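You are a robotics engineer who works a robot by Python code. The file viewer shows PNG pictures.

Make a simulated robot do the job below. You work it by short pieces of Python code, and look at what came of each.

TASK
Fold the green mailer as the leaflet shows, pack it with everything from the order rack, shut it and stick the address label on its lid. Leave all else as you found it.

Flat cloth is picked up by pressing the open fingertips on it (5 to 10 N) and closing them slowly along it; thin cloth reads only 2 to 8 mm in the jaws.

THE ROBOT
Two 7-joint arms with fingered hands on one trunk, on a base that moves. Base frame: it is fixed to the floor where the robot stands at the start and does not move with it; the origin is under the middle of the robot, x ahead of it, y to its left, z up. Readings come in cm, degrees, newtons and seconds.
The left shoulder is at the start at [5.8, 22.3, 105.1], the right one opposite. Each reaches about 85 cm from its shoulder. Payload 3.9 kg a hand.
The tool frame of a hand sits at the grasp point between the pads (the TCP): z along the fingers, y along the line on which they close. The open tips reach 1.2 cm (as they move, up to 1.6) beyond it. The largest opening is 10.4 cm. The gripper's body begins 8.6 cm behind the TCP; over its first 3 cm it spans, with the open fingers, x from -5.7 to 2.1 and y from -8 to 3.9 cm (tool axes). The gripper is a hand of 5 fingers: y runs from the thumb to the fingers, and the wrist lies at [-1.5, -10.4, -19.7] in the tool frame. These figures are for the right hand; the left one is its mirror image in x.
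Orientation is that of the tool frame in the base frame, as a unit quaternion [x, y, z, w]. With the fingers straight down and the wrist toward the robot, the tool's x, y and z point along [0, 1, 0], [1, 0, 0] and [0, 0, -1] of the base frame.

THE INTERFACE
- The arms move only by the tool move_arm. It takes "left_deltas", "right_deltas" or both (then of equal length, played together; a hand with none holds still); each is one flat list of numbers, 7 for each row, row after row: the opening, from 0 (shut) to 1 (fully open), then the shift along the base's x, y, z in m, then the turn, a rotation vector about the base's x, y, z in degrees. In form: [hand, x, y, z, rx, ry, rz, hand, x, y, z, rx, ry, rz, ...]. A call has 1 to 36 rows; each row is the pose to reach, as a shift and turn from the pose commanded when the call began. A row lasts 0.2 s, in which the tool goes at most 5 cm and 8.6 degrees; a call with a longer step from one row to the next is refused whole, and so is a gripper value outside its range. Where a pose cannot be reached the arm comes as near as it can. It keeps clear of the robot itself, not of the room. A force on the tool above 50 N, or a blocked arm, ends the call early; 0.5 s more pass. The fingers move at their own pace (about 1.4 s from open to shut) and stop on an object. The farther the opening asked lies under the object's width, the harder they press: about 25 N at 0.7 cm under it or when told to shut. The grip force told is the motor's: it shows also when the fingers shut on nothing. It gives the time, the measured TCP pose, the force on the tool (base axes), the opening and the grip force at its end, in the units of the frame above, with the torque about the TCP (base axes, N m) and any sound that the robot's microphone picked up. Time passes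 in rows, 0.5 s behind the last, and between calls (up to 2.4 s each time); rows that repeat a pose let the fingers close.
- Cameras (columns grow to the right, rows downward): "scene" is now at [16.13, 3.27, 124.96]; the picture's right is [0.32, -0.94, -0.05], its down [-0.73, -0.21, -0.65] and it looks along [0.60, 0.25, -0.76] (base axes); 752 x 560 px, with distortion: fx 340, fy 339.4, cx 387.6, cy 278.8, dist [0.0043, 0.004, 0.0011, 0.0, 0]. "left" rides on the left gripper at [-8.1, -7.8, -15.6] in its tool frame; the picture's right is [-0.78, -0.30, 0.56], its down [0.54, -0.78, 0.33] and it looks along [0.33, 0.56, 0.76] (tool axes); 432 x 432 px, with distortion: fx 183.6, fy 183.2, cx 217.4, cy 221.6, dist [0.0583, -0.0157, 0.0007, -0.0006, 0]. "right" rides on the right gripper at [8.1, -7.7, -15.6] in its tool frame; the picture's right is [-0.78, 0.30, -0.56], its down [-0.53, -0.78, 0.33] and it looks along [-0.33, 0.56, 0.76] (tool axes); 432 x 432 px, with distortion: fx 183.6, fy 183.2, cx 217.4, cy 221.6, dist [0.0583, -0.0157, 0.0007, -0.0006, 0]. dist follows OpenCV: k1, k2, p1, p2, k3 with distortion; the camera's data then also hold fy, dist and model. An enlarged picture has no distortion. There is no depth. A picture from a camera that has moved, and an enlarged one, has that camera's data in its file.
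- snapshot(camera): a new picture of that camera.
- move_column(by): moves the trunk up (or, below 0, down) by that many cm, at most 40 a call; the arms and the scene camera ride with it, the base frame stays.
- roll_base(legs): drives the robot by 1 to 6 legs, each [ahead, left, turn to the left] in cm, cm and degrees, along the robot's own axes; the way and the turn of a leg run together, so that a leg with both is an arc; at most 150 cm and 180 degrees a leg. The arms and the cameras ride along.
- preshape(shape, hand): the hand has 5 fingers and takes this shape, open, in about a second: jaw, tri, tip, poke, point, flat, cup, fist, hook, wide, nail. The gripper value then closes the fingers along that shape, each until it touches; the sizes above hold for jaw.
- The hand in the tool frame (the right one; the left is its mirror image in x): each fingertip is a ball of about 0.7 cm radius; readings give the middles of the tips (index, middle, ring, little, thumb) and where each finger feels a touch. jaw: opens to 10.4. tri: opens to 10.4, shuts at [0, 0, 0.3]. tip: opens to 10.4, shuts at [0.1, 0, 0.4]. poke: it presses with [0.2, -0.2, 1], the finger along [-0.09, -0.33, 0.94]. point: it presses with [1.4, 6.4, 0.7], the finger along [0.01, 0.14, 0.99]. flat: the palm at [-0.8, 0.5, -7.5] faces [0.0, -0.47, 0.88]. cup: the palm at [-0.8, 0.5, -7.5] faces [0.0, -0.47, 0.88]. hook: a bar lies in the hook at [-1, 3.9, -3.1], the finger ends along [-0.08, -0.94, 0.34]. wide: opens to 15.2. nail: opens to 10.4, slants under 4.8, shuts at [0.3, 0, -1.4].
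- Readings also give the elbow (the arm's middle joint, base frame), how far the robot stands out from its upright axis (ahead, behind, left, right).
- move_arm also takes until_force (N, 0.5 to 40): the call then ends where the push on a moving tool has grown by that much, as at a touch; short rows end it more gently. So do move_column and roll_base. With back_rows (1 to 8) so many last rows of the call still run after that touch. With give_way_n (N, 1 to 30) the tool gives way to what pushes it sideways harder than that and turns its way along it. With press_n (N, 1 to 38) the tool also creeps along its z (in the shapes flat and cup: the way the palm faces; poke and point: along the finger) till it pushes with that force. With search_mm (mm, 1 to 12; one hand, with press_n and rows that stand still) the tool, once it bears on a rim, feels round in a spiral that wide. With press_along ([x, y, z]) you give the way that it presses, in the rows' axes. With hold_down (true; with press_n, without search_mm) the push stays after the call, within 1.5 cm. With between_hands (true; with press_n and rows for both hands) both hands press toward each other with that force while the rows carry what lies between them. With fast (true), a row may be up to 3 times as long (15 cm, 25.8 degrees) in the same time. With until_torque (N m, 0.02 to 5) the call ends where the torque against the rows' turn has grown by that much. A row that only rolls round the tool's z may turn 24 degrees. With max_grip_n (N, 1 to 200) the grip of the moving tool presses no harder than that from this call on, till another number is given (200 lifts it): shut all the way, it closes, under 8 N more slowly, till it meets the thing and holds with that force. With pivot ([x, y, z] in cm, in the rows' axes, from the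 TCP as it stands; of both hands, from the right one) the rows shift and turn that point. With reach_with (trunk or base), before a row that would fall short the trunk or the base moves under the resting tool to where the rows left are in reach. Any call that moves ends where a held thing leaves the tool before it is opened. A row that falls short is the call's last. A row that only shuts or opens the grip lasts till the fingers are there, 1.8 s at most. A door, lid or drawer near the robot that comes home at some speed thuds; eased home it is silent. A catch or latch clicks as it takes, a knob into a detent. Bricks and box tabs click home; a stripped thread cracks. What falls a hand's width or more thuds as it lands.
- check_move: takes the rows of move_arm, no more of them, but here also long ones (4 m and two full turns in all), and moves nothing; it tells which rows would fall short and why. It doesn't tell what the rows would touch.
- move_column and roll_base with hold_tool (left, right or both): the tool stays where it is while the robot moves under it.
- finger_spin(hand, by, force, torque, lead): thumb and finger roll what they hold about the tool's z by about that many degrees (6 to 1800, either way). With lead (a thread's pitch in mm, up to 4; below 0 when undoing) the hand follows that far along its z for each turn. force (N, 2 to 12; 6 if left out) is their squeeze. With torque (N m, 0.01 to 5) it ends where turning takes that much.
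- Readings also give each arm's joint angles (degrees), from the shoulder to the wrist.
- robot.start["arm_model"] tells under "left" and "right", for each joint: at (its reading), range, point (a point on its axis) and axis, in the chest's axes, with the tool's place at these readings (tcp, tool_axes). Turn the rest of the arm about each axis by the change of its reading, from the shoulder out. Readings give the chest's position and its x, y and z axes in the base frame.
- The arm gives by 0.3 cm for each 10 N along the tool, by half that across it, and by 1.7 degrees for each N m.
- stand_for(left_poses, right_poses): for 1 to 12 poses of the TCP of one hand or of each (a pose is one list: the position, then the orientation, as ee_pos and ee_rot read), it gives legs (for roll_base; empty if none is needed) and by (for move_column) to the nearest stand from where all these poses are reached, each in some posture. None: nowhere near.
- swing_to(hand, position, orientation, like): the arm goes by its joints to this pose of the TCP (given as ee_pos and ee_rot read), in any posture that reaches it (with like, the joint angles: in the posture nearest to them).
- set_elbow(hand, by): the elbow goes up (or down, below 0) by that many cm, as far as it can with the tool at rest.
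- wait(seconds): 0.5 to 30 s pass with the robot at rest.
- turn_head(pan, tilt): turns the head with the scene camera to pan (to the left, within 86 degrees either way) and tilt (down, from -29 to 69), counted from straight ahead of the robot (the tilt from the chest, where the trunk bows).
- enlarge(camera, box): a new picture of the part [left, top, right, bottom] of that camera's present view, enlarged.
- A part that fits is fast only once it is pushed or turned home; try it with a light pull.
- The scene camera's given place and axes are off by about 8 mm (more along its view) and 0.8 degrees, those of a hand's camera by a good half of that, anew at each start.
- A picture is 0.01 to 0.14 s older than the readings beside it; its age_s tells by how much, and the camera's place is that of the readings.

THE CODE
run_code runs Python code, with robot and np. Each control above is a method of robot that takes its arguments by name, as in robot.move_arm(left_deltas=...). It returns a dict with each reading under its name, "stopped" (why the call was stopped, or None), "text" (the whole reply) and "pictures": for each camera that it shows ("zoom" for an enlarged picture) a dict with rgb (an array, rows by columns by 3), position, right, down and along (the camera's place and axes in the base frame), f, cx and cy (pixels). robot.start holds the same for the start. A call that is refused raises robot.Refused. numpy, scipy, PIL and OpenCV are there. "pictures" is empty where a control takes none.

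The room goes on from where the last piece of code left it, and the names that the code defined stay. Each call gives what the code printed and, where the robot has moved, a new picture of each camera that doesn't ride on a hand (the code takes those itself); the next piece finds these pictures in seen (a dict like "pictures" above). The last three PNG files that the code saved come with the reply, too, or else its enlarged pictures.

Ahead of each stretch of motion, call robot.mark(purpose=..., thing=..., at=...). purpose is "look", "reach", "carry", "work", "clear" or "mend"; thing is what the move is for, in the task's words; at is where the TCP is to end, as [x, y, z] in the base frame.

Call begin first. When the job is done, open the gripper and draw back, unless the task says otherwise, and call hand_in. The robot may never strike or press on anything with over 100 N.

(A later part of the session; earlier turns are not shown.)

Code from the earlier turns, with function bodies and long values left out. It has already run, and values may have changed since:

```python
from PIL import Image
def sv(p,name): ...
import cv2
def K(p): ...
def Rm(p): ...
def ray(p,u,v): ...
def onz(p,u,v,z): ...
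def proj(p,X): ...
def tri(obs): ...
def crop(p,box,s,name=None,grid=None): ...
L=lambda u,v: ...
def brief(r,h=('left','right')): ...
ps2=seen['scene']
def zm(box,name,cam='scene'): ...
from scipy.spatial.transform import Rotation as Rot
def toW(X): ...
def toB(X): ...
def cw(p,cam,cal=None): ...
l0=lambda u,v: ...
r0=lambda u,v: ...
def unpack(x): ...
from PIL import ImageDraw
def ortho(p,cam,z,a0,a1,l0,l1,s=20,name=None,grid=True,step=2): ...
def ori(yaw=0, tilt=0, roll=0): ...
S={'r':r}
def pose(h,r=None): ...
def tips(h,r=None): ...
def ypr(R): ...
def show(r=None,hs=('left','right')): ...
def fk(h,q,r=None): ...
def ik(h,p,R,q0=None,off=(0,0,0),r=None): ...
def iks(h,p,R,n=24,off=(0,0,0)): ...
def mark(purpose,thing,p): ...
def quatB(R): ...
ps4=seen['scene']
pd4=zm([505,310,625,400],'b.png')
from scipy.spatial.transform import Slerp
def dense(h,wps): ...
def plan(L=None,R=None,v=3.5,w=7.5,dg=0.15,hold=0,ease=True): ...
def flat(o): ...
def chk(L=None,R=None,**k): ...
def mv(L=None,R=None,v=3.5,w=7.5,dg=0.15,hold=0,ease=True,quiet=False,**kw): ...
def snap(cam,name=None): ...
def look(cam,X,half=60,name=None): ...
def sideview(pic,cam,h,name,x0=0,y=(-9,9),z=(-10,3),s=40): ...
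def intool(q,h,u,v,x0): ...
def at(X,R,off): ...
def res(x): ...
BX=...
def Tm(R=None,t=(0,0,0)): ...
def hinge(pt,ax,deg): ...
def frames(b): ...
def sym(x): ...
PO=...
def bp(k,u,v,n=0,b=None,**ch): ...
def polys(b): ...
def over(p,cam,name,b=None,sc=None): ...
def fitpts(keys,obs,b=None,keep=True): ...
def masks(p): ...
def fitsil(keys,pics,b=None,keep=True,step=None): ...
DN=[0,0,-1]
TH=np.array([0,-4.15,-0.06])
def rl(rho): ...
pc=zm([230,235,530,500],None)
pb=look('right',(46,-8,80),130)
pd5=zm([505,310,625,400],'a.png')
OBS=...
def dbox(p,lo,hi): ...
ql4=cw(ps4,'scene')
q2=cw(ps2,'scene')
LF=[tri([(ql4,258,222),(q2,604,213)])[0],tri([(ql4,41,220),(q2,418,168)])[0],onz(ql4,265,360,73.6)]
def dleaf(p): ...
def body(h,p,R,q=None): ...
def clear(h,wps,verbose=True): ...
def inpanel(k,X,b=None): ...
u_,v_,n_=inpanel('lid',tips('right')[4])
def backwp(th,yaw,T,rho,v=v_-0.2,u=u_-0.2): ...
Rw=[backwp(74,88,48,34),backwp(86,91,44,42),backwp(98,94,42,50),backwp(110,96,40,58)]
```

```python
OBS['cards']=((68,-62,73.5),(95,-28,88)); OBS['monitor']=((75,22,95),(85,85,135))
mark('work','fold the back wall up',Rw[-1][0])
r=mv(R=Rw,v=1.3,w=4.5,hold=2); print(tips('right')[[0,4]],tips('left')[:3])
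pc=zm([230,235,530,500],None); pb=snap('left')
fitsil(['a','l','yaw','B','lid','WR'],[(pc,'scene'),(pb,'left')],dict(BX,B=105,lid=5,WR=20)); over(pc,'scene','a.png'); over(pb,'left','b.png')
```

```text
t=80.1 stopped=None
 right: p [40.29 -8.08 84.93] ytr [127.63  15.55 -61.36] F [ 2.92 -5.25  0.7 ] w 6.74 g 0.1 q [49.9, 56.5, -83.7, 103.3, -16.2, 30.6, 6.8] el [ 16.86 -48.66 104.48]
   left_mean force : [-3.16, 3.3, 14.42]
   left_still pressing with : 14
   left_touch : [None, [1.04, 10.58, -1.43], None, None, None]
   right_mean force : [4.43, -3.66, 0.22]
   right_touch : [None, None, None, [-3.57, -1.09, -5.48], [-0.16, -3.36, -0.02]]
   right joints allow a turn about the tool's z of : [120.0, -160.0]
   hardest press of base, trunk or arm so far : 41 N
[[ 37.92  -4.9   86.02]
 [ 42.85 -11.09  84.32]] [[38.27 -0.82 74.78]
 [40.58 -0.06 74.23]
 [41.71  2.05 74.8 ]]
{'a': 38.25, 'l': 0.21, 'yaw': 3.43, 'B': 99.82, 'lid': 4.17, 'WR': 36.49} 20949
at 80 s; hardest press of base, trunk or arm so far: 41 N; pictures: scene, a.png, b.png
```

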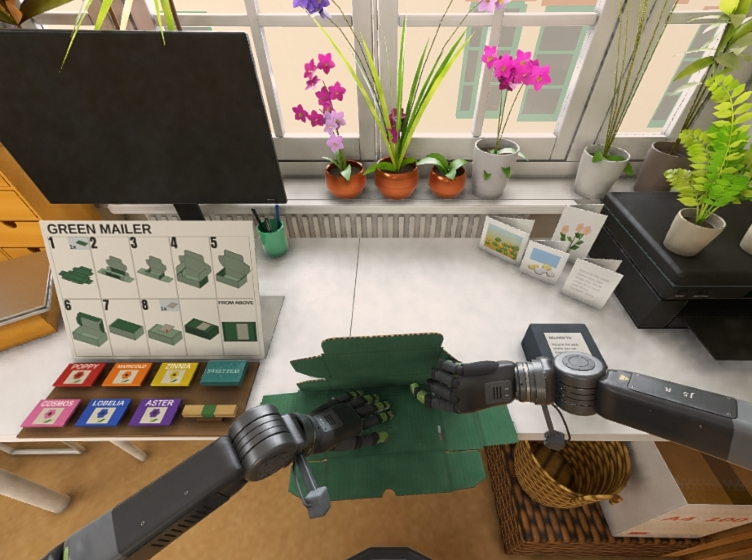

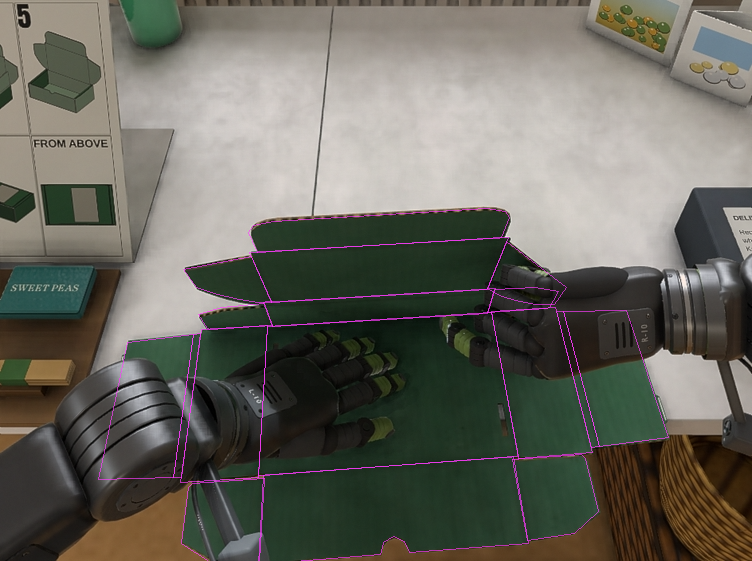

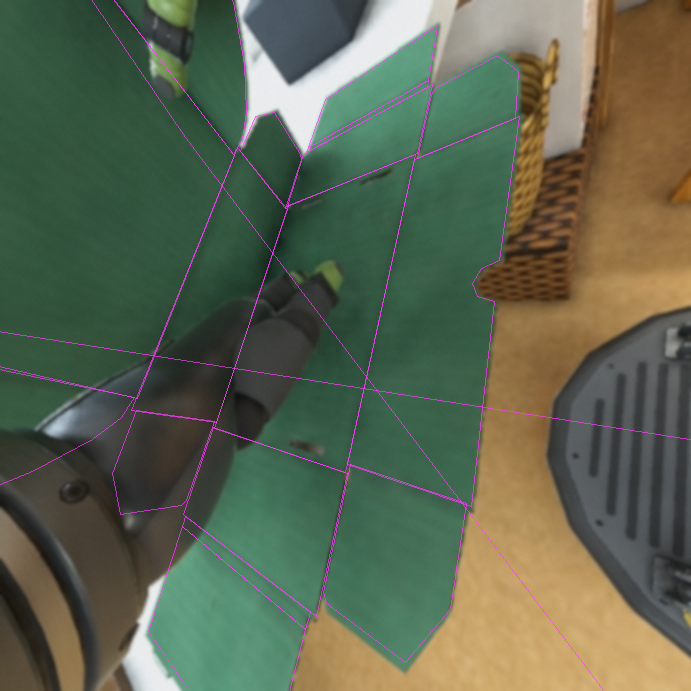

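```python
print(inpanel('lid',tips('right')[4]))
u_,v_,n_=inpanel('lid',tips('right')[4])
def backwp(th,yaw,T,rho,v=v_-0.3,u=u_):
    R=rl(rho)*ori(yaw,T); return (at(bp('lid',u,v,n_,B=th),R,TH),R)
Rw=[backwp(88,94,41,52),backwp(72,91,43,44)]
mark('work','fold the back wall up',Rw[-1][0])
r=mv(R=Rw,v=1.3,w=4.5,hold=2); print(tips('right')[[0,4]],tips('left')[:3])
pc=zm([230,235,530,500],None); pb=snap('left')
fitsil(['a','l','yaw','B','lid','WR'],[(pc,'scene'),(pb,'left')],dict(BX,B=85,lid=2,WR=20)); over(pc,'scene','a.png'); over(pb,'left','b.png')
```

```text
[ 17.72 -11.56   0.62]
t=82.9 stopped=None
 right: p [46.09 -7.78 86.25] ytr [123.51  29.05 -51.99] F [ 0.63 -1.75  0.3 ] w 6.71 g 0.2 q [57.0, 48.8, -84.9, 87.4, -10.5, 42.9, 22.0] el [ 20.66 -46.11 104.91]
   left_mean force : [-2.92, 2.39, 14.07]
   left_still pressing with : 14
   left_touch : [None, [1.15, 10.55, -1.56], None, None, None]
   right_mean force : [0.88, -1.4, 0.57]
   right_touch : [None, None, None, None, [-0.23, -3.5, -5.04]]
   right joints allow a turn about the tool's z of : [120.0, -180.0]
   hardest press of base, trunk or arm so far : 41 N
[[ 44.15  -4.74  88.23]
 [ 48.11 -10.61  84.69]] [[38.16 -0.84 74.76]
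 [40.48  0.05 74.3 ]
 [41.63  2.   74.77]]
{'a': 38.28, 'l': 0.18, 'yaw': 3.18, 'B': 78.31, 'lid': 1.11, 'WR': 26.24} 14053
at 83 s; hardest press of base, trunk or arm so far: 41 N; pictures: scene, a.png, b.png
```

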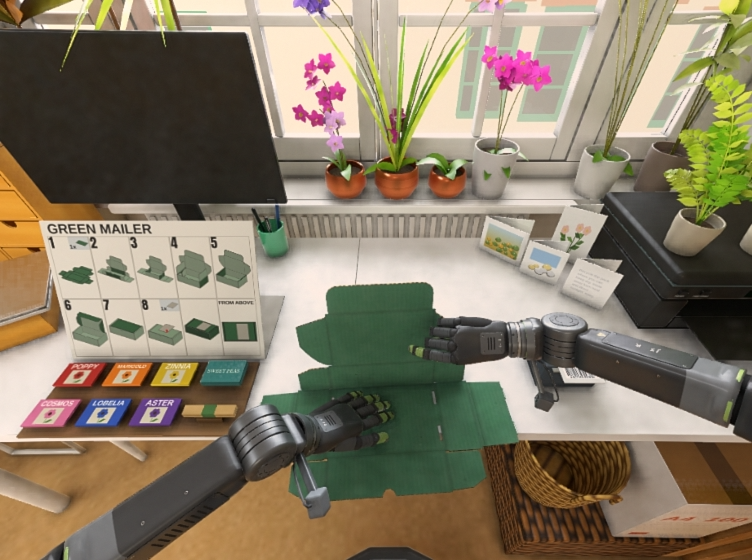

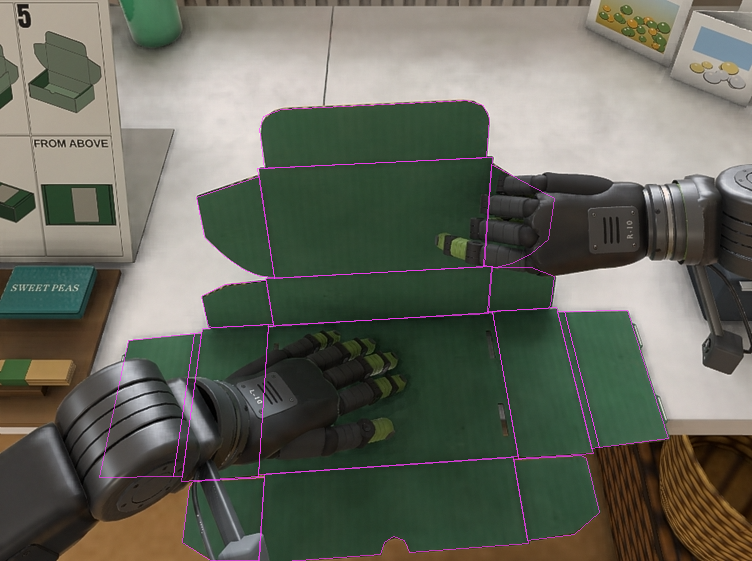

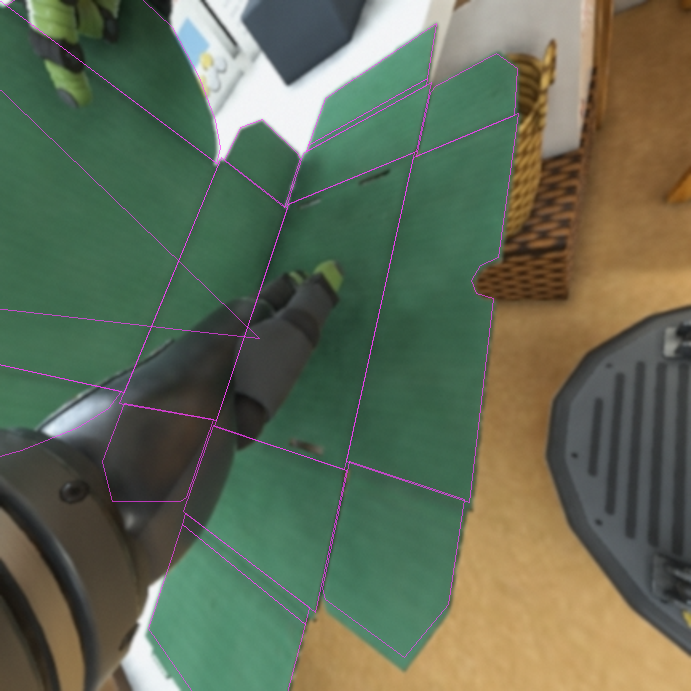

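```python
def backwp(th,yaw,T,rho,v=-12.1,u=17.7,n=0.8):
    R=rl(rho)*ori(yaw,T); return (at(bp('lid',u,v,n,B=th,lid=4),R,TH),R)
Rw=[backwp(85,91,44,49,n=0.4),backwp(100,93,44,56),backwp(114,94,44,63)]
print(clear('right',Rw))
mark('work','fold the back wall up',Rw[-1][0])
assert clear('right',Rw,False)[0]>2
r=mv(R=Rw,v=1.5,w=5,hold=2); print(tips('right')[[0,4]],tips('left')[:3])
pc=zm([230,235,530,500],None); pb=snap('left')
fitsil(['a','l','yaw','B','lid','WR'],[(pc,'scene'),(pb,'left')],dict(BX,B=112,lid=4,WR=35)); over(pc,'scene','a.png'); over(pb,'left','b.png'); over(snap('right'),'right','c.png')
```

```text
right [43.7 -8.5 86.5] q [ 53.  53. -82.  93. -10.  42.  15.] e 0.0 (6.3, 'wrist', 'label')
   right [40.2 -8.7 85.7] q [ 48.  56. -81. 100. -12.  38.   6.] e 0.0 (6.7, 'wrist', 'label')
   right [37.6 -8.8 84.3] q [ 42.  58. -79. 103. -13.  36.  -4.] e 0.0 (7.1, 'cam', 'table')
(6.3, 'wrist', 'label')
t=85.5 stopped=None
 right: p [37.9  -8.79 84.43] ytr [131.78  15.16 -67.78] F [ 3.91 -1.58  0.9 ] w 6.86 g 0.1 q [41.0, 58.2, -77.6, 103.4, -13.7, 36.1, -4.5] el [ 13.74 -49.44 103.58]
   left_mean force : [-2.48, 2.37, 13.57]
   left_still pressing with : 14
   left_touch : [None, [1.09, 10.62, -1.62], None, None, None]
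   right_mean force : [3.74, -0.18, 1.0]
   right_touch : [None, None, None, [-3.79, -0.79, -4.41], [-0.24, -3.64, -0.06]]
   right joints allow a turn about the tool's z of : [190.0, -130.0]
   hardest press of base, trunk or arm so far : 41 N
[[ 35.3   -5.79  85.5 ]
 [ 40.69 -11.6   83.9 ]] [[38.17 -0.86 74.75]
 [40.48  0.04 74.29]
 [41.63  1.99 74.76]]
{'a': 38.22, 'l': 0.34, 'yaw': 3.51, 'B': 104.56, 'lid': 21.64, 'WR': 27.25} 19389
at 86 s; hardest press of base, trunk or arm so far: 41 N; pictures: scene, a.png, b.png, c.png
```

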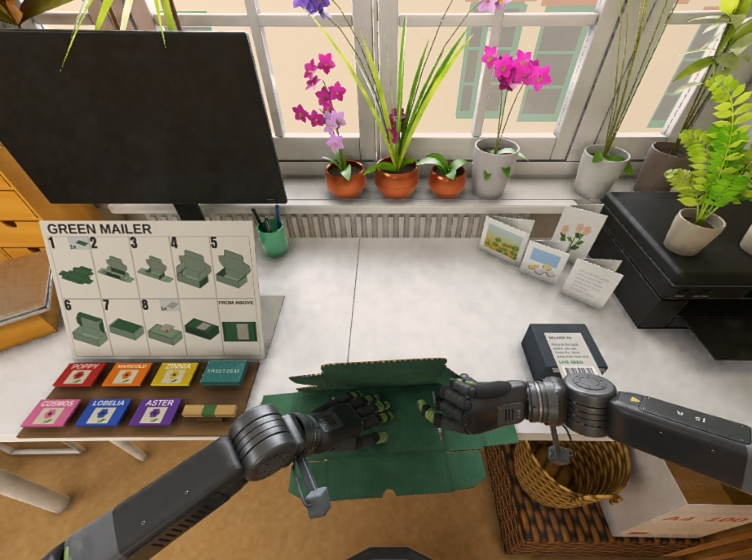

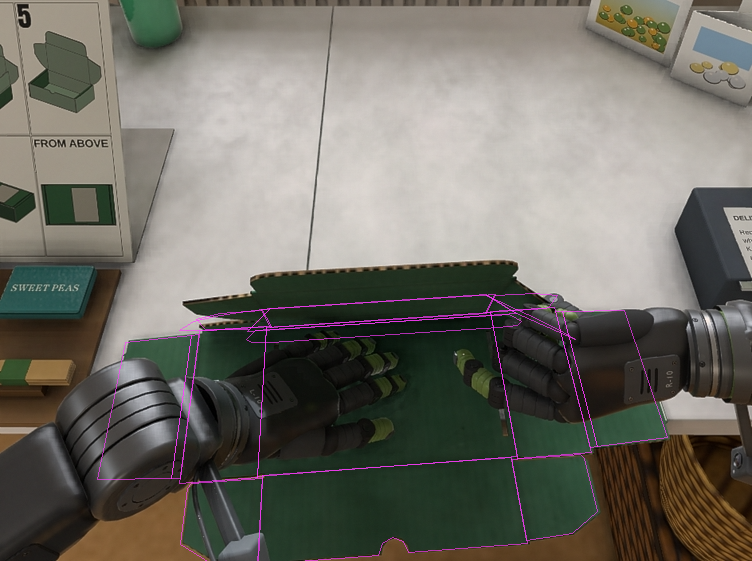

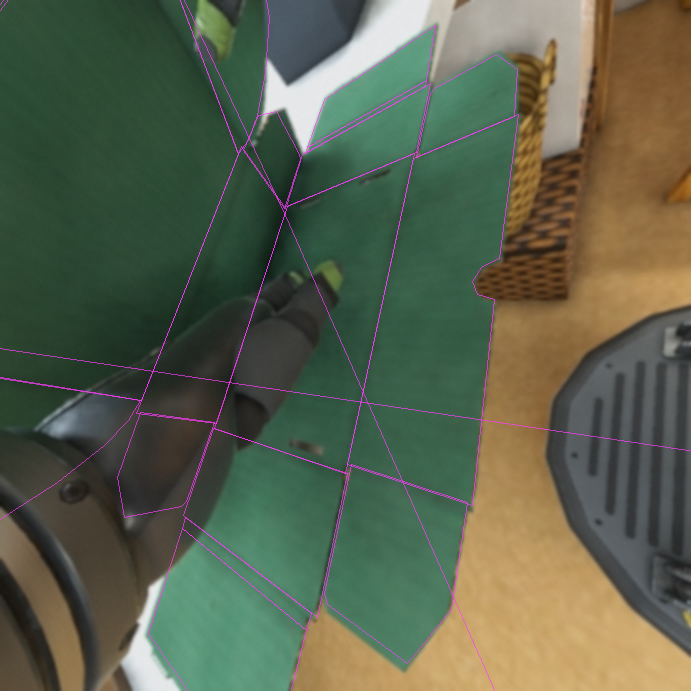

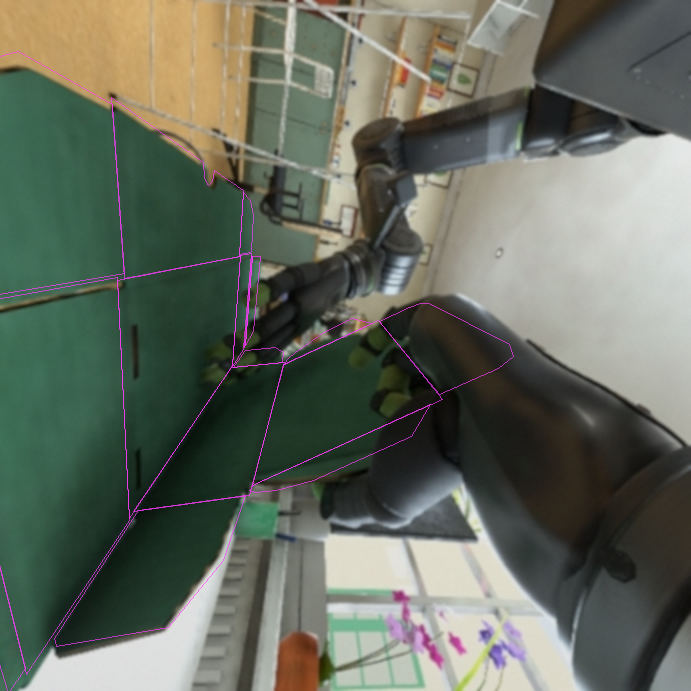

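```python
pr_=look('right',(44,-8,79),90,'b.png')
fitpts(['B','lid'],[(pc,'scene','T',(32.1,7.3),(277,274)),(pc,'scene','T',(32.1,-7.3),(490,262)),(pc,'scene','WL',(23.5,15.28),(183,301)),(pc,'scene','BL',(11.35,16.7),(200,324))],dict(BX,lid=4,B=108))
over(pc,'scene','a.png'); over(pr_,'right','b.png'); look('scene',(42,0,85),90,'c.png');
```

```text
{'B': 109.22, 'lid': 2.53} res [-6.  0.  2. -1. -4.  1. -4. -1.]
at 86 s; hardest press of base, trunk or arm so far: 41 N; pictures: a.png, b.png, c.png
```

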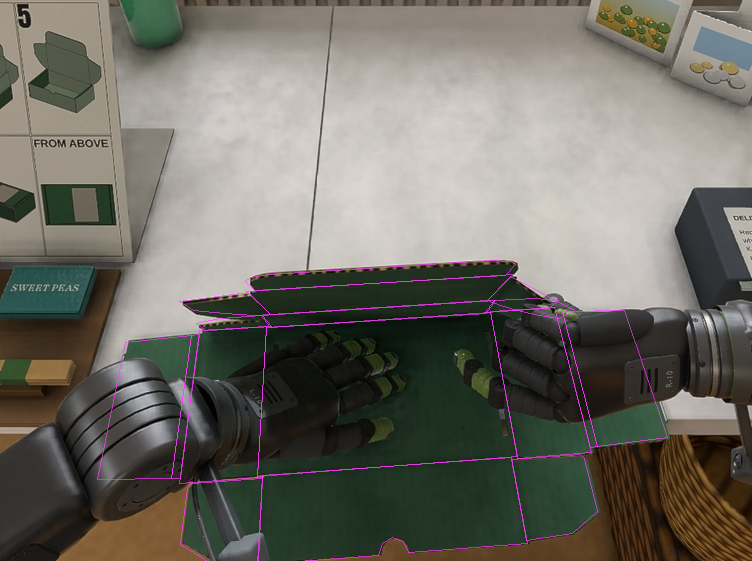

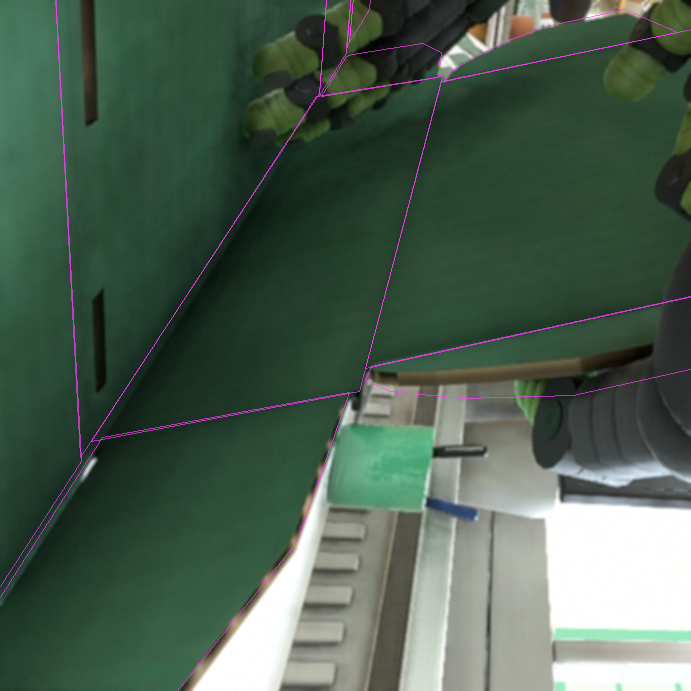

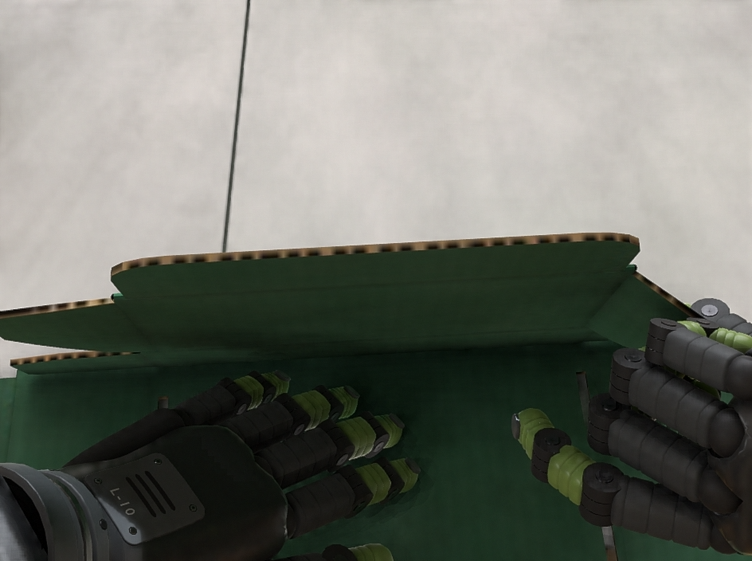

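```python
BX['WR']=40
u_,v_,n_=inpanel('lid',tips('right')[4]); print(u_,v_,n_)
def backwp(th,yaw,T,rho,v=v_,u=u_,n=n_):
    R=rl(rho)*ori(yaw,T); return (at(bp('lid',u,v,n,B=th),R,TH),R)
Rw=[backwp(116,94,44,66)]
mark('work','fold the back wall up',Rw[-1][0])
r=mv(R=Rw,v=0.7,hold=2); pc=zm([230,235,530,500],'b.png')
Rw=[backwp(100,93,44,58),backwp(86,91,44,50,v=-13.5),backwp(84,88,42,46,v=-19,n=0.5,u=19)]
assert clear('right',Rw)[0]>2
mark('clear','back wall of the green mailer',Rw[-1][0])
r=mv(R=Rw,v=2,w=6,hold=1); print(tips('right')[[0,4]],tips('left')[:3])
pc=zm([230,235,530,500],None); pb=snap('right')
fitsil(['a','l','yaw','B','lid','WR'],[(pc,'scene')],dict(BX,B=90,lid=1,WR=20)); over(pc,'scene','a.png'); over(pb,'right','c.png')
```

```text
18.04700264055598 -12.065067510673114 1.141758880962115
t=86.9 stopped=None
 right: p [36.85 -8.77 84.28] ytr [132.29  13.43 -69.85] F [ 2.81 -4.91  0.6 ] w 6.87 g 0.2 q [38.0, 58.9, -76.2, 104.9, -13.6, 35.4, -8.9] el [ 13.39 -49.95 103.27]
   left_mean force : [-4.31, 2.62, 14.94]
   left_still pressing with : 14
   left_touch : [None, [0.97, 10.54, -1.45], None, None, None]
   right_mean force : [4.91, -2.34, 0.18]
   right_touch : [None, None, None, [-3.81, -0.8, -4.42], [-0.19, -3.56, 0.0]]
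   right joints allow a turn about the tool's z of : [200.0, -60.0]
   hardest press of base, trunk or arm so far : 41 N
   right [39.9 -8.5 85.9] q [ 47.  56. -80. 101. -13.  37.   5.] e 0.0 (7.1, 'wrist', 'label')
   right [43.  -9.7 86.8] q [ 51.  55. -81.  94. -11.  42.  14.] e 0.0 (6.4, 'wrist', 'label')
   right [ 44.7 -15.1  87.9] q [ 53.  59. -80.  91.  -8.  48.  18.] e 0.0 (6.5, 'cam', 'label')
t=89.1 stopped=None
 right: p [ 44.2  -15.12  87.77] ytr [121.8   29.64 -54.96] F [-0.38  0.11 -0.3 ] w 6.71 g 0.0 q [52.6, 60.2, -81.1, 91.9, -6.0, 47.9, 16.5] el [ 16.06 -50.15 106.68]
   left_still pressing with : 14
   left_touch : [None, [1.06, 10.56, -1.46], None, None, None]
   right joints allow a turn about the tool's z of : [90.0, -170.0]
   hardest press of base, trunk or arm so far : 41 N
[[ 42.37 -12.04  89.79]
 [ 46.16 -18.17  85.77]] [[38.01 -1.   74.72]
 [40.41 -0.2  74.13]
 [41.49  1.82 74.73]]
{'a': 38.07, 'l': 0.14, 'yaw': 1.51, 'B': 78.18, 'lid': 1.96, 'WR': 22.75} 12223
at 89 s; hardest press of base, trunk or arm so far: 41 N; pictures: scene, b.png, a.png, c.png
```

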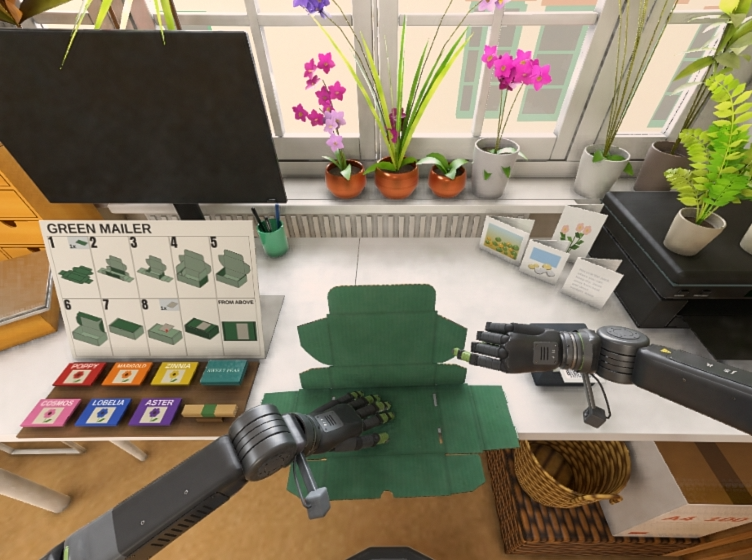

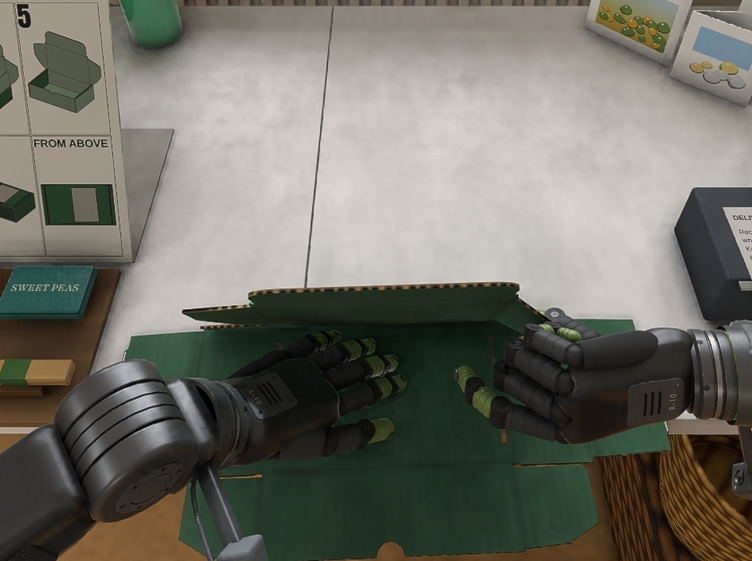

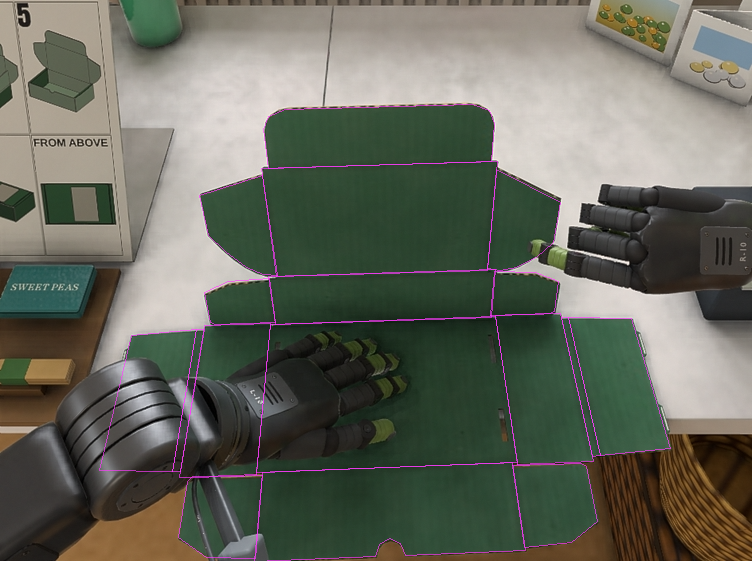

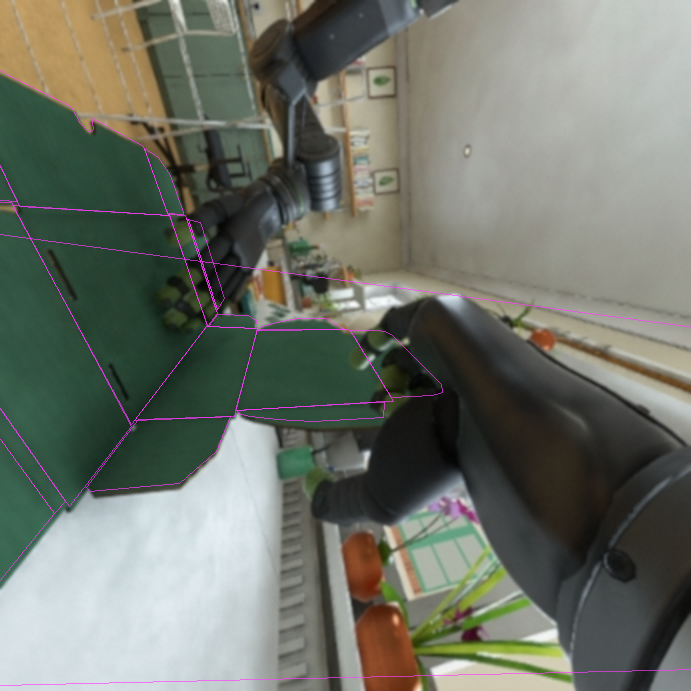

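```python
MCP=np.array([(0.5,2.7,-7.2),(-1.3,2.9,-7.3),(-3.0,2.5,-7.5),(-4.6,1.6,-7.9)]); LEN=np.array([(4.2,2.4,2.0),(4.4,2.6,2.1),(4.2,2.4,2.0),(3.4,1.9,1.8)])
def finger(i,tip,k=0.75):
    d=np.array(tip)-MCP[i]; D=np.hypot(d[1],d[2]); L=LEN[i]; best=None
    for a in np.radians(np.arange(0,125,1.)):
        e=np.array([L[0]+L[1]*np.cos(a)+L[2]*np.cos(a*(1+k)),L[1]*np.sin(a)+L[2]*np.sin(a*(1+k))]); c=abs(np.linalg.norm(e)-D)
        if best is None or c<best[0]: best=(c,a,e)
    _,a,e=best; b=np.arctan2(d[2],d[1])-np.arctan2(e[1],e[0])
    p1=MCP[i]+[d[0]*.4,L[0]*np.cos(b),L[0]*np.sin(b)]; p2=p1+[d[0]*.3,L[1]*np.cos(a+b),L[1]*np.sin(a+b)]
    return [MCP[i],p1,p2,np.array(tip)]
def thumb(tip,slope):
    tip=np.array(tip); ip=tip+2.55*np.array([0,-np.cos(np.radians(slope)),-np.sin(np.radians(slope))]); base=np.array([0,-3.0,-9.3])
    return [base,ip+(base-ip)*0.48+[0,-0.4,0],ip,tip]
def hand_sph(h,ft=None,slope=65):
    m=np.array([1 if h=='right' else -1,1,1]); ft=np.array(ft if ft is not None else S['r'][h+'_fingertips'])*m; out=[]
    ch=[finger(i,ft[i]) for i in range(4)]+[thumb(ft[4],slope)]
    for nme,c in zip(('index','middle','ring','little','thumb'),ch):
        rs=(1.6,1.3,.9,.72) if nme=='thumb' else (1.0,.88,.8,.7)
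        for j in range(3):
            for t in(0,.33,.67): out.append((nme+str(j),(c[j]*(1-t)+c[j+1]*t)*m,rs[j]*(1-t)+rs[j+1]*t))
        out.append((nme+'tip',c[3]*m,.7))
    return out
def hover(h,p_,cam,name,sph=None):
    q=cw(p_,cam); I=Image.fromarray(p_['rgb']); sc=1 if I.width>500 else 1.6; I=I.resize((int(I.width*sc),int(I.height*sc)),Image.BICUBIC); D=ImageDraw.Draw(I,'RGBA'); p,R=pose(h)
    for n,c,r_ in [(n,p+R.apply(c),r_) for n,c,r_ in (sph or hand_sph(h))]+body(h,p,R):
        z=(c-q['position'])@q['along']
        if z<3: continue
        u,v=proj(q,c)[0]*sc; rr=r_*q['f']/z*sc; D.ellipse([u-rr,v-rr,u+rr,v+rr],outline=(255,255,0,130))
    I.save(name)
hover('right',look('scene',pose('right')[0]+[-2,-8,0],90),'scene','a.png'); hover('right',look('right',pose('right')[0],110),'right','b.png'); hover('left',look('scene',pose('left')[0]+[-1,0,6],100),'scene','c.png')
```

```text
at 89 s; hardest press of base, trunk or arm so far: 41 N; pictures: a.png, b.png, c.png
```

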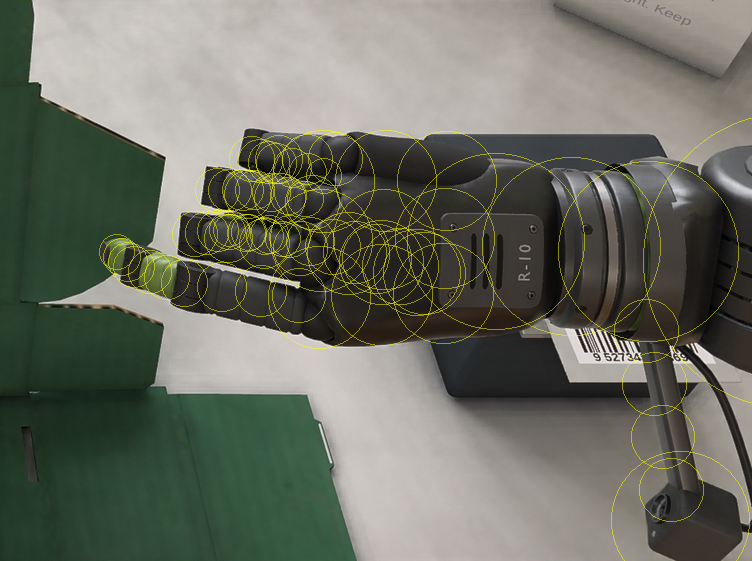

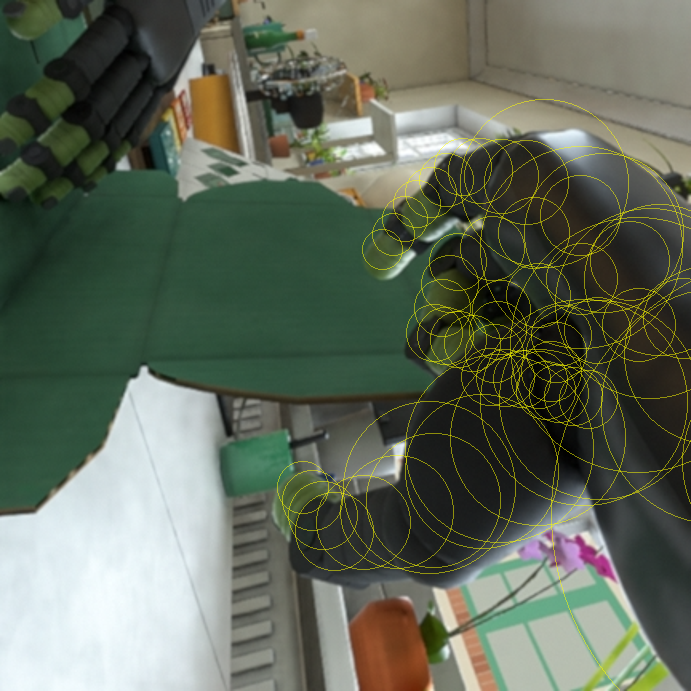

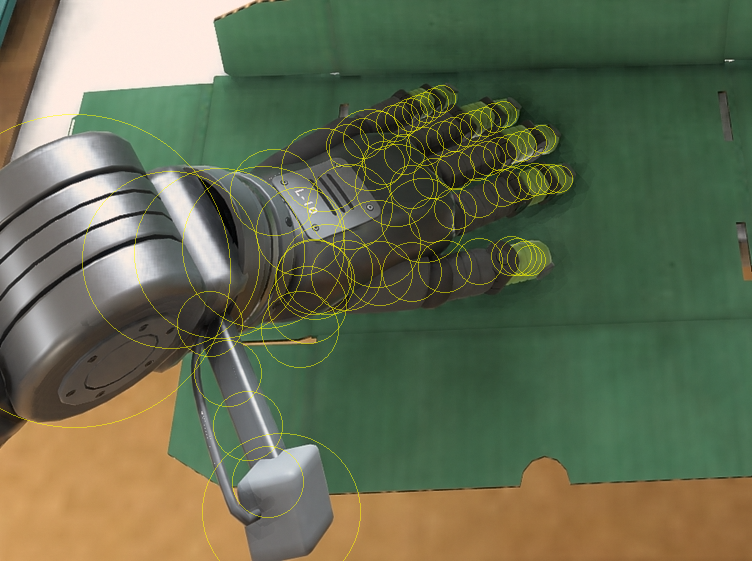

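```python
MCP[:,0]=[1.0,-1.1,-2.9,-4.6]
_body=body
def body(h,p,R,q=None):
    m=np.array([1 if h=='right' else -1,1,1])
    return [(n,p+R.apply(np.array([9.2,-8.6,-16.8])*m),r_) if n=='cam' else (n,c,(3.1 if n=='cuff' else 1.7 if n=='palm' else r_)) for n,c,r_ in _body(h,p,R,q) if n!='thenar']
POc={k:np.array(x,np.float32) for k,x in PO.items()}
def near(h,p,R,b=None,sph=None,lim=0.6,skip=()):
    b=b or BX; fr=frames(b); sp=[(n,p+R.apply(c),r_) for n,c,r_ in (sph or hand_sph(h))]+body(h,p,R); out={}
    C=np.array([[*c,1] for n,c,r_ in sp])
    for k,M in fr.items():
        if k in skip: continue
        X=(np.linalg.inv(M)@C.T).T
        for (n,c,r_),x in zip(sp,X):
            if abs(x[2]+.1)-.1-r_>lim: continue
            dp=max(0,-cv2.pointPolygonTest(POc[k],(float(x[0]),float(x[1])),True)); d=np.hypot(dp,max(0,abs(x[2]+.1)-.1))-r_
            key=(n.rstrip('012'),k)
            if d<lim and d<out.get(key,(9,))[0]: out[key]=(round(float(d),1),'in' if x[2]>-.1 else 'out')
    for n,c,r_ in sp:
        d=float(dbox(c,*OBS['table'])-r_); key=(n.rstrip('012'),'table')
        if d<lim and d<out.get(key,(9,))[0]: out[key]=(round(d,1),'')
    return ' '.join(f"{a}/{k}:{d}{s_}" for (a,k),(d,s_) in sorted(out.items(),key=lambda t:t[1][0]))
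def hh(pl,Rl,pr,Rr,sl=None,sr=None):
    A=[(n,pl+Rl.apply(c),r_) for n,c,r_ in (sl or hand_sph('left'))]+body('left',pl,Rl); B=[(n,pr+Rr.apply(c),r_) for n,c,r_ in (sr or hand_sph('right'))]+body('right',pr,Rr)
    D=np.linalg.norm(np.array([c for _,c,_ in A])[:,None]-np.array([c for _,c,_ in B])[None],axis=2)-np.array([r_ for *_,r_ in A])[:,None]-np.array([r_ for *_,r_ in B])[None]
    i,j=np.unravel_index(D.argmin(),D.shape); return round(float(D[i,j]),1),A[i][0],B[j][0]
tip=tips('left')[1]; MIDn=np.array(S['r']['left_fingertips'][1])
Rl=ori(-28,7); PL=at(tip,Rl,MIDn)
print('left',near('left',PL,Rl,dict(BX,B=131,lid=4),lim=1.5))
def backwp(th,yaw,T,rho,v=-11.6,u=16.6,n=0.2):
    R=rl(rho)*ori(yaw,T); return (at(bp('lid',u,v,n,B=th,lid=3),R,TH),R)
for th,yaw,T,rho in [(80,90,50,42),(100,90,52,55),(116,90,55,64),(132,90,55,74),(132,85,60,74),(132,80,55,78),(132,100,60,78)]:
    p,R=backwp(th,yaw,T,rho); b=dict(BX,B=th,lid=3,WR=30); q,e,pts=ik('right',p,R)
    print(th,p.round(1),q.round(),round(e,1),near('right',p,R,b,lim=1.0),hh(PL,Rl,p,R),[c.round(1) for n,c,_ in body('right',p,R) if n in('cam','wrist')])
```

```text
left middletip/base:-0.3in middletip/table:-0.1 middle/base:0.1in indextip/base:0.2in ringtip/base:0.2in middle/table:0.3 indextip/table:0.4 ringtip/table:0.4 ring/base:0.5in index/base:0.6in ring/table:0.7 index/table:0.8 littletip/base:1.0in littletip/table:1.2 little/base:1.3in
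80 [44.3 -8.5 85.8] [ 54.  48. -83.  83.  -7.  52.  19.] 0.0 little/WR:-0.4in littletip/WR:-0.4in thumb/WR:-0.1out thumbtip/WR:-0.1out ringtip/WR:0.2in ring/WR:0.3in (12.5, 'index1', 'indextip') [array([ 42.3, -30.3,  90.3]), array([ 34.7, -26.9,  82.8])]
100 [40.4 -8.7 85.2] [ 46.  52. -80.  90.  -8.  52.   2.] 0.0 little/WR:-0.7out ringtip/WR:-0.6in ring/WR:-0.5in littletip/WR:-0.3out thumbtip/WR:-0.1out thumb/WR:0.1out middletip/WR:0.8in middle/WR:1.0in palm/WR:1.0out (9.6, 'thumb2', 'index2') [array([ 38. , -30.7,  88.7]), array([ 32.2, -27.3,  79.7])]
116 [37.4 -9.  83.9] [ 41.  53. -78.  91.  -9.  55. -10.] 0.0 ring/WR:-0.8out little/WR:-0.6out ringtip/WR:-0.2out thumbtip/WR:-0.1out middletip/WR:0.1in thumb/WR:0.1out middle/WR:0.3in littletip/WR:0.7out palm/WR:0.7in (7.2, 'thumb2', 'indextip') [array([ 35.6, -31.1,  86.4]), array([ 31. , -27.7,  76.7])]
132 [35.  -9.  81.7] [ 35.  53. -77.  92. -11.  55. -23.] 0.0 ring/WR:-0.7out middletip/WR:-0.4in middle/WR:-0.2in little/WR:-0.2out thumbtip/WR:-0.1out thumb/WR:0.2out ringtip/WR:0.4out ring/lid:0.5in palm/WR:0.6out (4.9, 'thumb2', 'indextip') [array([ 32.7, -31.1,  83.9]), array([ 30. , -27.7,  73.6])]
132 [34.8 -9.3 81.9] [ 35.  50. -76.  85.  -9.  65. -26.] 0.0 ring/WR:-0.9out middletip/WR:-0.6in middle/WR:-0.4in thumbtip/WR:-0.1out thumb/WR:0.1out little/WR:0.3out palm/WR:0.6in ringtip/WR:0.7out (5.7, 'thumb2', 'indextip') [array([ 33.9, -31.6,  81.7]), array([ 30.9, -27.3,  71.8])]
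132 [35.  -9.1 81.9] [ 29.  49. -72.  85.  -6.  63. -34.] 0.0 ring/WR:-0.8in little/WR:-0.2out ringtip/WR:-0.1out thumbtip/WR:-0.1out thumb/WR:0.0out middletip/WR:0.1in middle/WR:0.2in littletip/WR:0.8out palm/WR:1.0in (5.2, 'thumb2', 'indextip') [array([ 31.8, -31.1,  80.2]), array([ 29.9, -25.9,  70.4])]
132 [34.7 -9.4 81.2] [ 43.  54. -82.  92. -21.  55. -17.] 0.0 ring/WR:-0.8in middletip/WR:-0.6in little/WR:-0.5out middle/WR:-0.3in thumbtip/WR:-0.1out thumb/WR:0.3out ringtip/WR:0.5out palm/WR:0.7in (4.9, 'thumb2', 'indextip') [array([ 34.9, -31. ,  86.6]), array([ 32.5, -29.5,  75.7])]
at 89 s; hardest press of base, trunk or arm so far: 41 N; pictures: none, as the robot has not moved
```

```python
def scan(h,wps,states,sph=None,lim=0.6,other=None,nsub=2):
    pts=dense(h,wps); q=np.array(S['r'][h+'_joint angles'])
    for i in range(1,len(pts)):
        sl=Slerp([0,1],Rot.concatenate([pts[i-1][1],pts[i][1]])); b0=states[max(i-2,0)]; b1=states[i-1]
        for t in np.arange(1,nsub+1)/nsub:
            p=pts[i-1][0]*(1-t)+pts[i][0]*t; R=sl(t); b={k:b0[k]*(1-t)+b1[k]*t for k in b1}; q,e,_=ik(h,p,R,q); best=(99,)
            for nme,c,r_ in body(h,p,R,q):
                for o,(lo,hi) in OBS.items(): best=min(best,(round(float(dbox(c,lo,hi)-r_),1),nme,o))
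                best=min(best,(round(float(dleaf(c)-r_),1),nme,'leaflet'))
            x=''
            if other: x=hh(*other,p,R,None,sph) if h=='right' else hh(p,R,*other,sph,None)
            print(f"{i-1+t:.1f}",p.round(1),q.round().astype(int) if t==1 else '','E%.1f'%e if e>.2 else '',best,x,'|',near(h,p,R,b,sph,lim))
def bwp(th,rho,v=-4.5,s=6.9,n=-0.95,T=8):
    R=Rot.from_euler('z',BX['yaw'],degrees=True)*rl(rho)*ori(90,T); return (bp('B',6.72+s,v,n,B=th),R)
Rw=[((47.5,-21,87),rl(20)*ori(88,30)),((52,-18,84),rl(-10)*ori(90,15)),bwp(78,-20,v=-7,n=-3.2),bwp(80,-20),bwp(95,-10),bwp(113,0),bwp(131,8)]
st=[BX]*3+[dict(BX,B=t) for t in(80,95,113,131)]
scan('right',Rw,st,other=(PL,Rl)); chk(R=Rw)
```

```text
0.5 [ 45.9 -18.1  87.4]   (8.8, 'cam', 'label') (19.1, 'index2', 'indextip') | 
1.0 [ 47.5 -21.   87. ] [ 70  60 -94  83 -17  50  54]  (10.7, 'cuff', 'label') (21.4, 'indextip', 'indextip') | 
1.5 [ 49.8 -19.5  85.5]   (11.3, 'cuff', 'label') (20.3, 'indextip', 'indextip') | 
2.0 [ 52. -18.  84.] [  82   34 -109   51  -24   68   88]  (10.9, 'palm', 'cards') (19.7, 'indextip', 'indextip') | 
2.5 [ 50.8 -12.3  81.9]   (9.6, 'wrist', 'cards') (14.3, 'middletip', 'indextip') | 
3.0 [49.5 -6.6 79.8] [  79   16 -113   43  -25   67  100]  (10.4, 'wrist', 'cards') (9.9, 'middletip', 'indextip') | 
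3.5 [48.3 -5.3 80.1]   (11.1, 'palm', 'table') (8.9, 'middletip', 'indextip') | 
4.0 [47.  -4.1 80.3] [  81   18 -115   55  -26   60  104]  (11.4, 'palm', 'table') (7.9, 'ringtip', 'indextip') | thumbtip/B:0.0out thumbtip/lid:0.0out thumb/lid:0.1out thumb/B:0.2out index/lid:0.2out indextip/lid:0.2out palm/lid:0.2out thumb/WR:0.2out indextip/B:0.6out
4.5 [46.1 -4.1 80.5]   (12.1, 'palm', 'table') (7.4, 'ringtip', 'indextip') | thumbtip/B:-0.0out thumbtip/lid:0.0out thumb/lid:0.1out thumb/B:0.2out index/lid:0.2out indextip/lid:0.2out thumb/WR:0.3out indextip/B:0.5out palm/lid:0.6out
5.0 [45.3 -4.2 80.7] [  85   26 -117   74  -32   43  105]  (12.7, 'palm', 'table') (6.9, 'ringtip', 'indextip') | thumbtip/B:-0.0out thumbtip/lid:-0.0out thumb/lid:0.1out thumb/B:0.2out indextip/lid:0.2out index/lid:0.3out thumb/WR:0.3out indextip/B:0.6out
5.5 [44.2 -4.2 80.5]   (13.0, 'palm', 'table') (6.3, 'ringtip', 'indextip') | thumbtip/B:-0.1out thumbtip/lid:-0.0out thumb/lid:0.1out thumb/B:0.2out index/lid:0.3out indextip/lid:0.3out thumb/WR:0.3out indextip/B:0.5out
6.0 [43.1 -4.2 80.4] [  88   31 -121   89  -39   27  105]  (13.3, 'palm', 'table') (5.7, 'ring2', 'indextip') | thumbtip/B:-0.1out thumbtip/lid:-0.1out thumb/lid:0.1out thumb/B:0.2out indextip/lid:0.3out index/lid:0.4out thumb/WR:0.4out
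6.5 [42.1 -4.3 80. ]   (12.8, 'palm', 'table') (4.8, 'middle2', 'indextip') | thumbtip/B:-0.2out thumbtip/lid:-0.1out thumb/lid:0.1out thumb/B:0.2out indextip/lid:0.3out thumb/WR:0.4out index/lid:0.5out indextip/B:0.6out
7.0 [41.1 -4.3 79.5] [  91   32 -128   99  -44   13  106]  (12.2, 'palm', 'table') (4.0, 'middle2', 'indextip') | thumbtip/B:-0.2out thumbtip/lid:-0.2out thumb/lid:0.1out thumb/B:0.2out indextip/lid:0.4out thumb/WR:0.4out index/lid:0.6out
18 rows: every row is in reach
right fingertips at the last pose, as now bent (base frame): [[46.9, 45.8, 79.9], [48.8, 41.1, 84.1], [50.3, 41.1, 85.1], [51.3, 41.2, 85.9], [49.6, 38.1, 78.9]]
at 89 s; hardest press of base, trunk or arm so far: 41 N; pictures: scene
```

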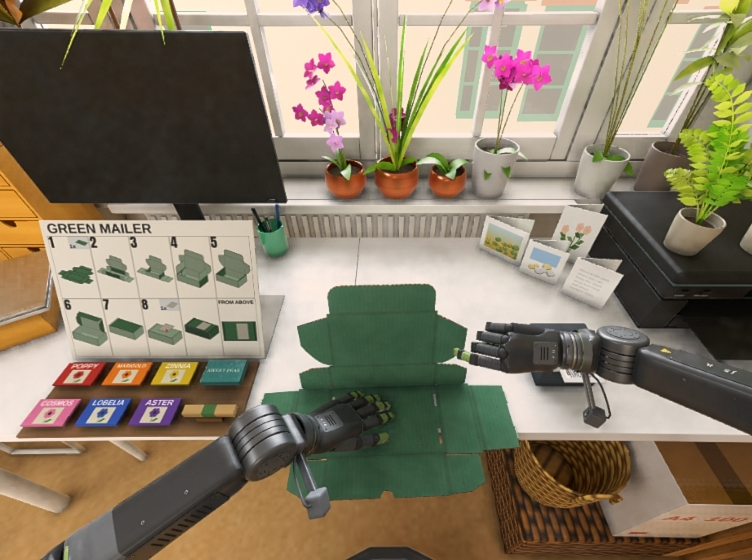

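```python
mark('work','hold the base panel down',PL)
r=mv([(PL,Rl)],w=6,press_n=14,press_along=DN,hold_down=True); print(tips('left')[:3])
Rw=[((47.5,-21,87),rl(20)*ori(88,30)),((51,-17,84),rl(-10)*ori(90,15)),bwp(78,-20,v=-7,n=-2.8),bwp(82,-20),bwp(96,-10),bwp(114,0),bwp(133,8)]
mark('work','fold the back wall up',Rw[-1][0])
r=mv(R=Rw,v=[3,3,3,1.5,1,1,0.9],hold=2); print(tips('right')[[0,4]],tips('left')[:3])
pc=zm([230,255,530,520],None); pb=snap('right'); pa=snap('left')
BX.update(B=128,lid=3); over(pc,'scene','a.png'); over(pb,'right','c.png'); over(pa,'left','b.png')
```

```text
t=90.7 stopped=None
 left: p [30.86  3.7  71.23] ytr [-27.8    5.96  -0.15] F [-0.81 -1.32  9.5 ] w 0.0 g 0.1 q [-2.4, 23.8, -44.8, 118.9, -3.9, -58.7, 26.2] el [ 1.04 33.95 87.45]
   left_still pressing with : 14
   left_touch : [None, [1.1, 10.44, -1.53], None, None, None]
   left joints allow a turn about the tool's z of : [270.0, -30.0]
   hardest press of base, trunk or arm so far : 41 N
[[38.65 -1.77 74.73]
 [40.56 -0.14 74.3 ]
 [40.77  2.18 74.71]]
t=95.7 stopped=None
 right: p [41.12 -4.08 79.41] ytr [93.07  7.89 -8.37] F [ 3.39 -1.22  1.8 ] w 6.66 g 0.0 q [90.7, 31.9, -127.7, 98.5, -44.9, 12.6, 106.0] el [ 30.3  -38.63 116.32]
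   left_mean force : [-2.63, -0.96, 14.45]
   left_still pressing with : 14
   left_touch : [None, [1.07, 10.57, -1.56], None, None, None]
   right_mean force : [3.47, -0.19, 1.9]
   right_touch : [None, None, None, None, [-0.22, -3.92, 0.77]]
   right joints allow a turn about the tool's z of : [180.0, -270.0]
   hardest press of base, trunk or arm so far : 41 N
[[40.93 -0.   79.92]
 [41.91 -7.7  79.04]] [[38.78 -1.83 74.58]
 [40.7  -0.21 74.18]
 [40.9   2.11 74.57]]
at 96 s; hardest press of base, trunk or arm so far: 41 N; pictures: scene, a.png, c.png, b.png
```

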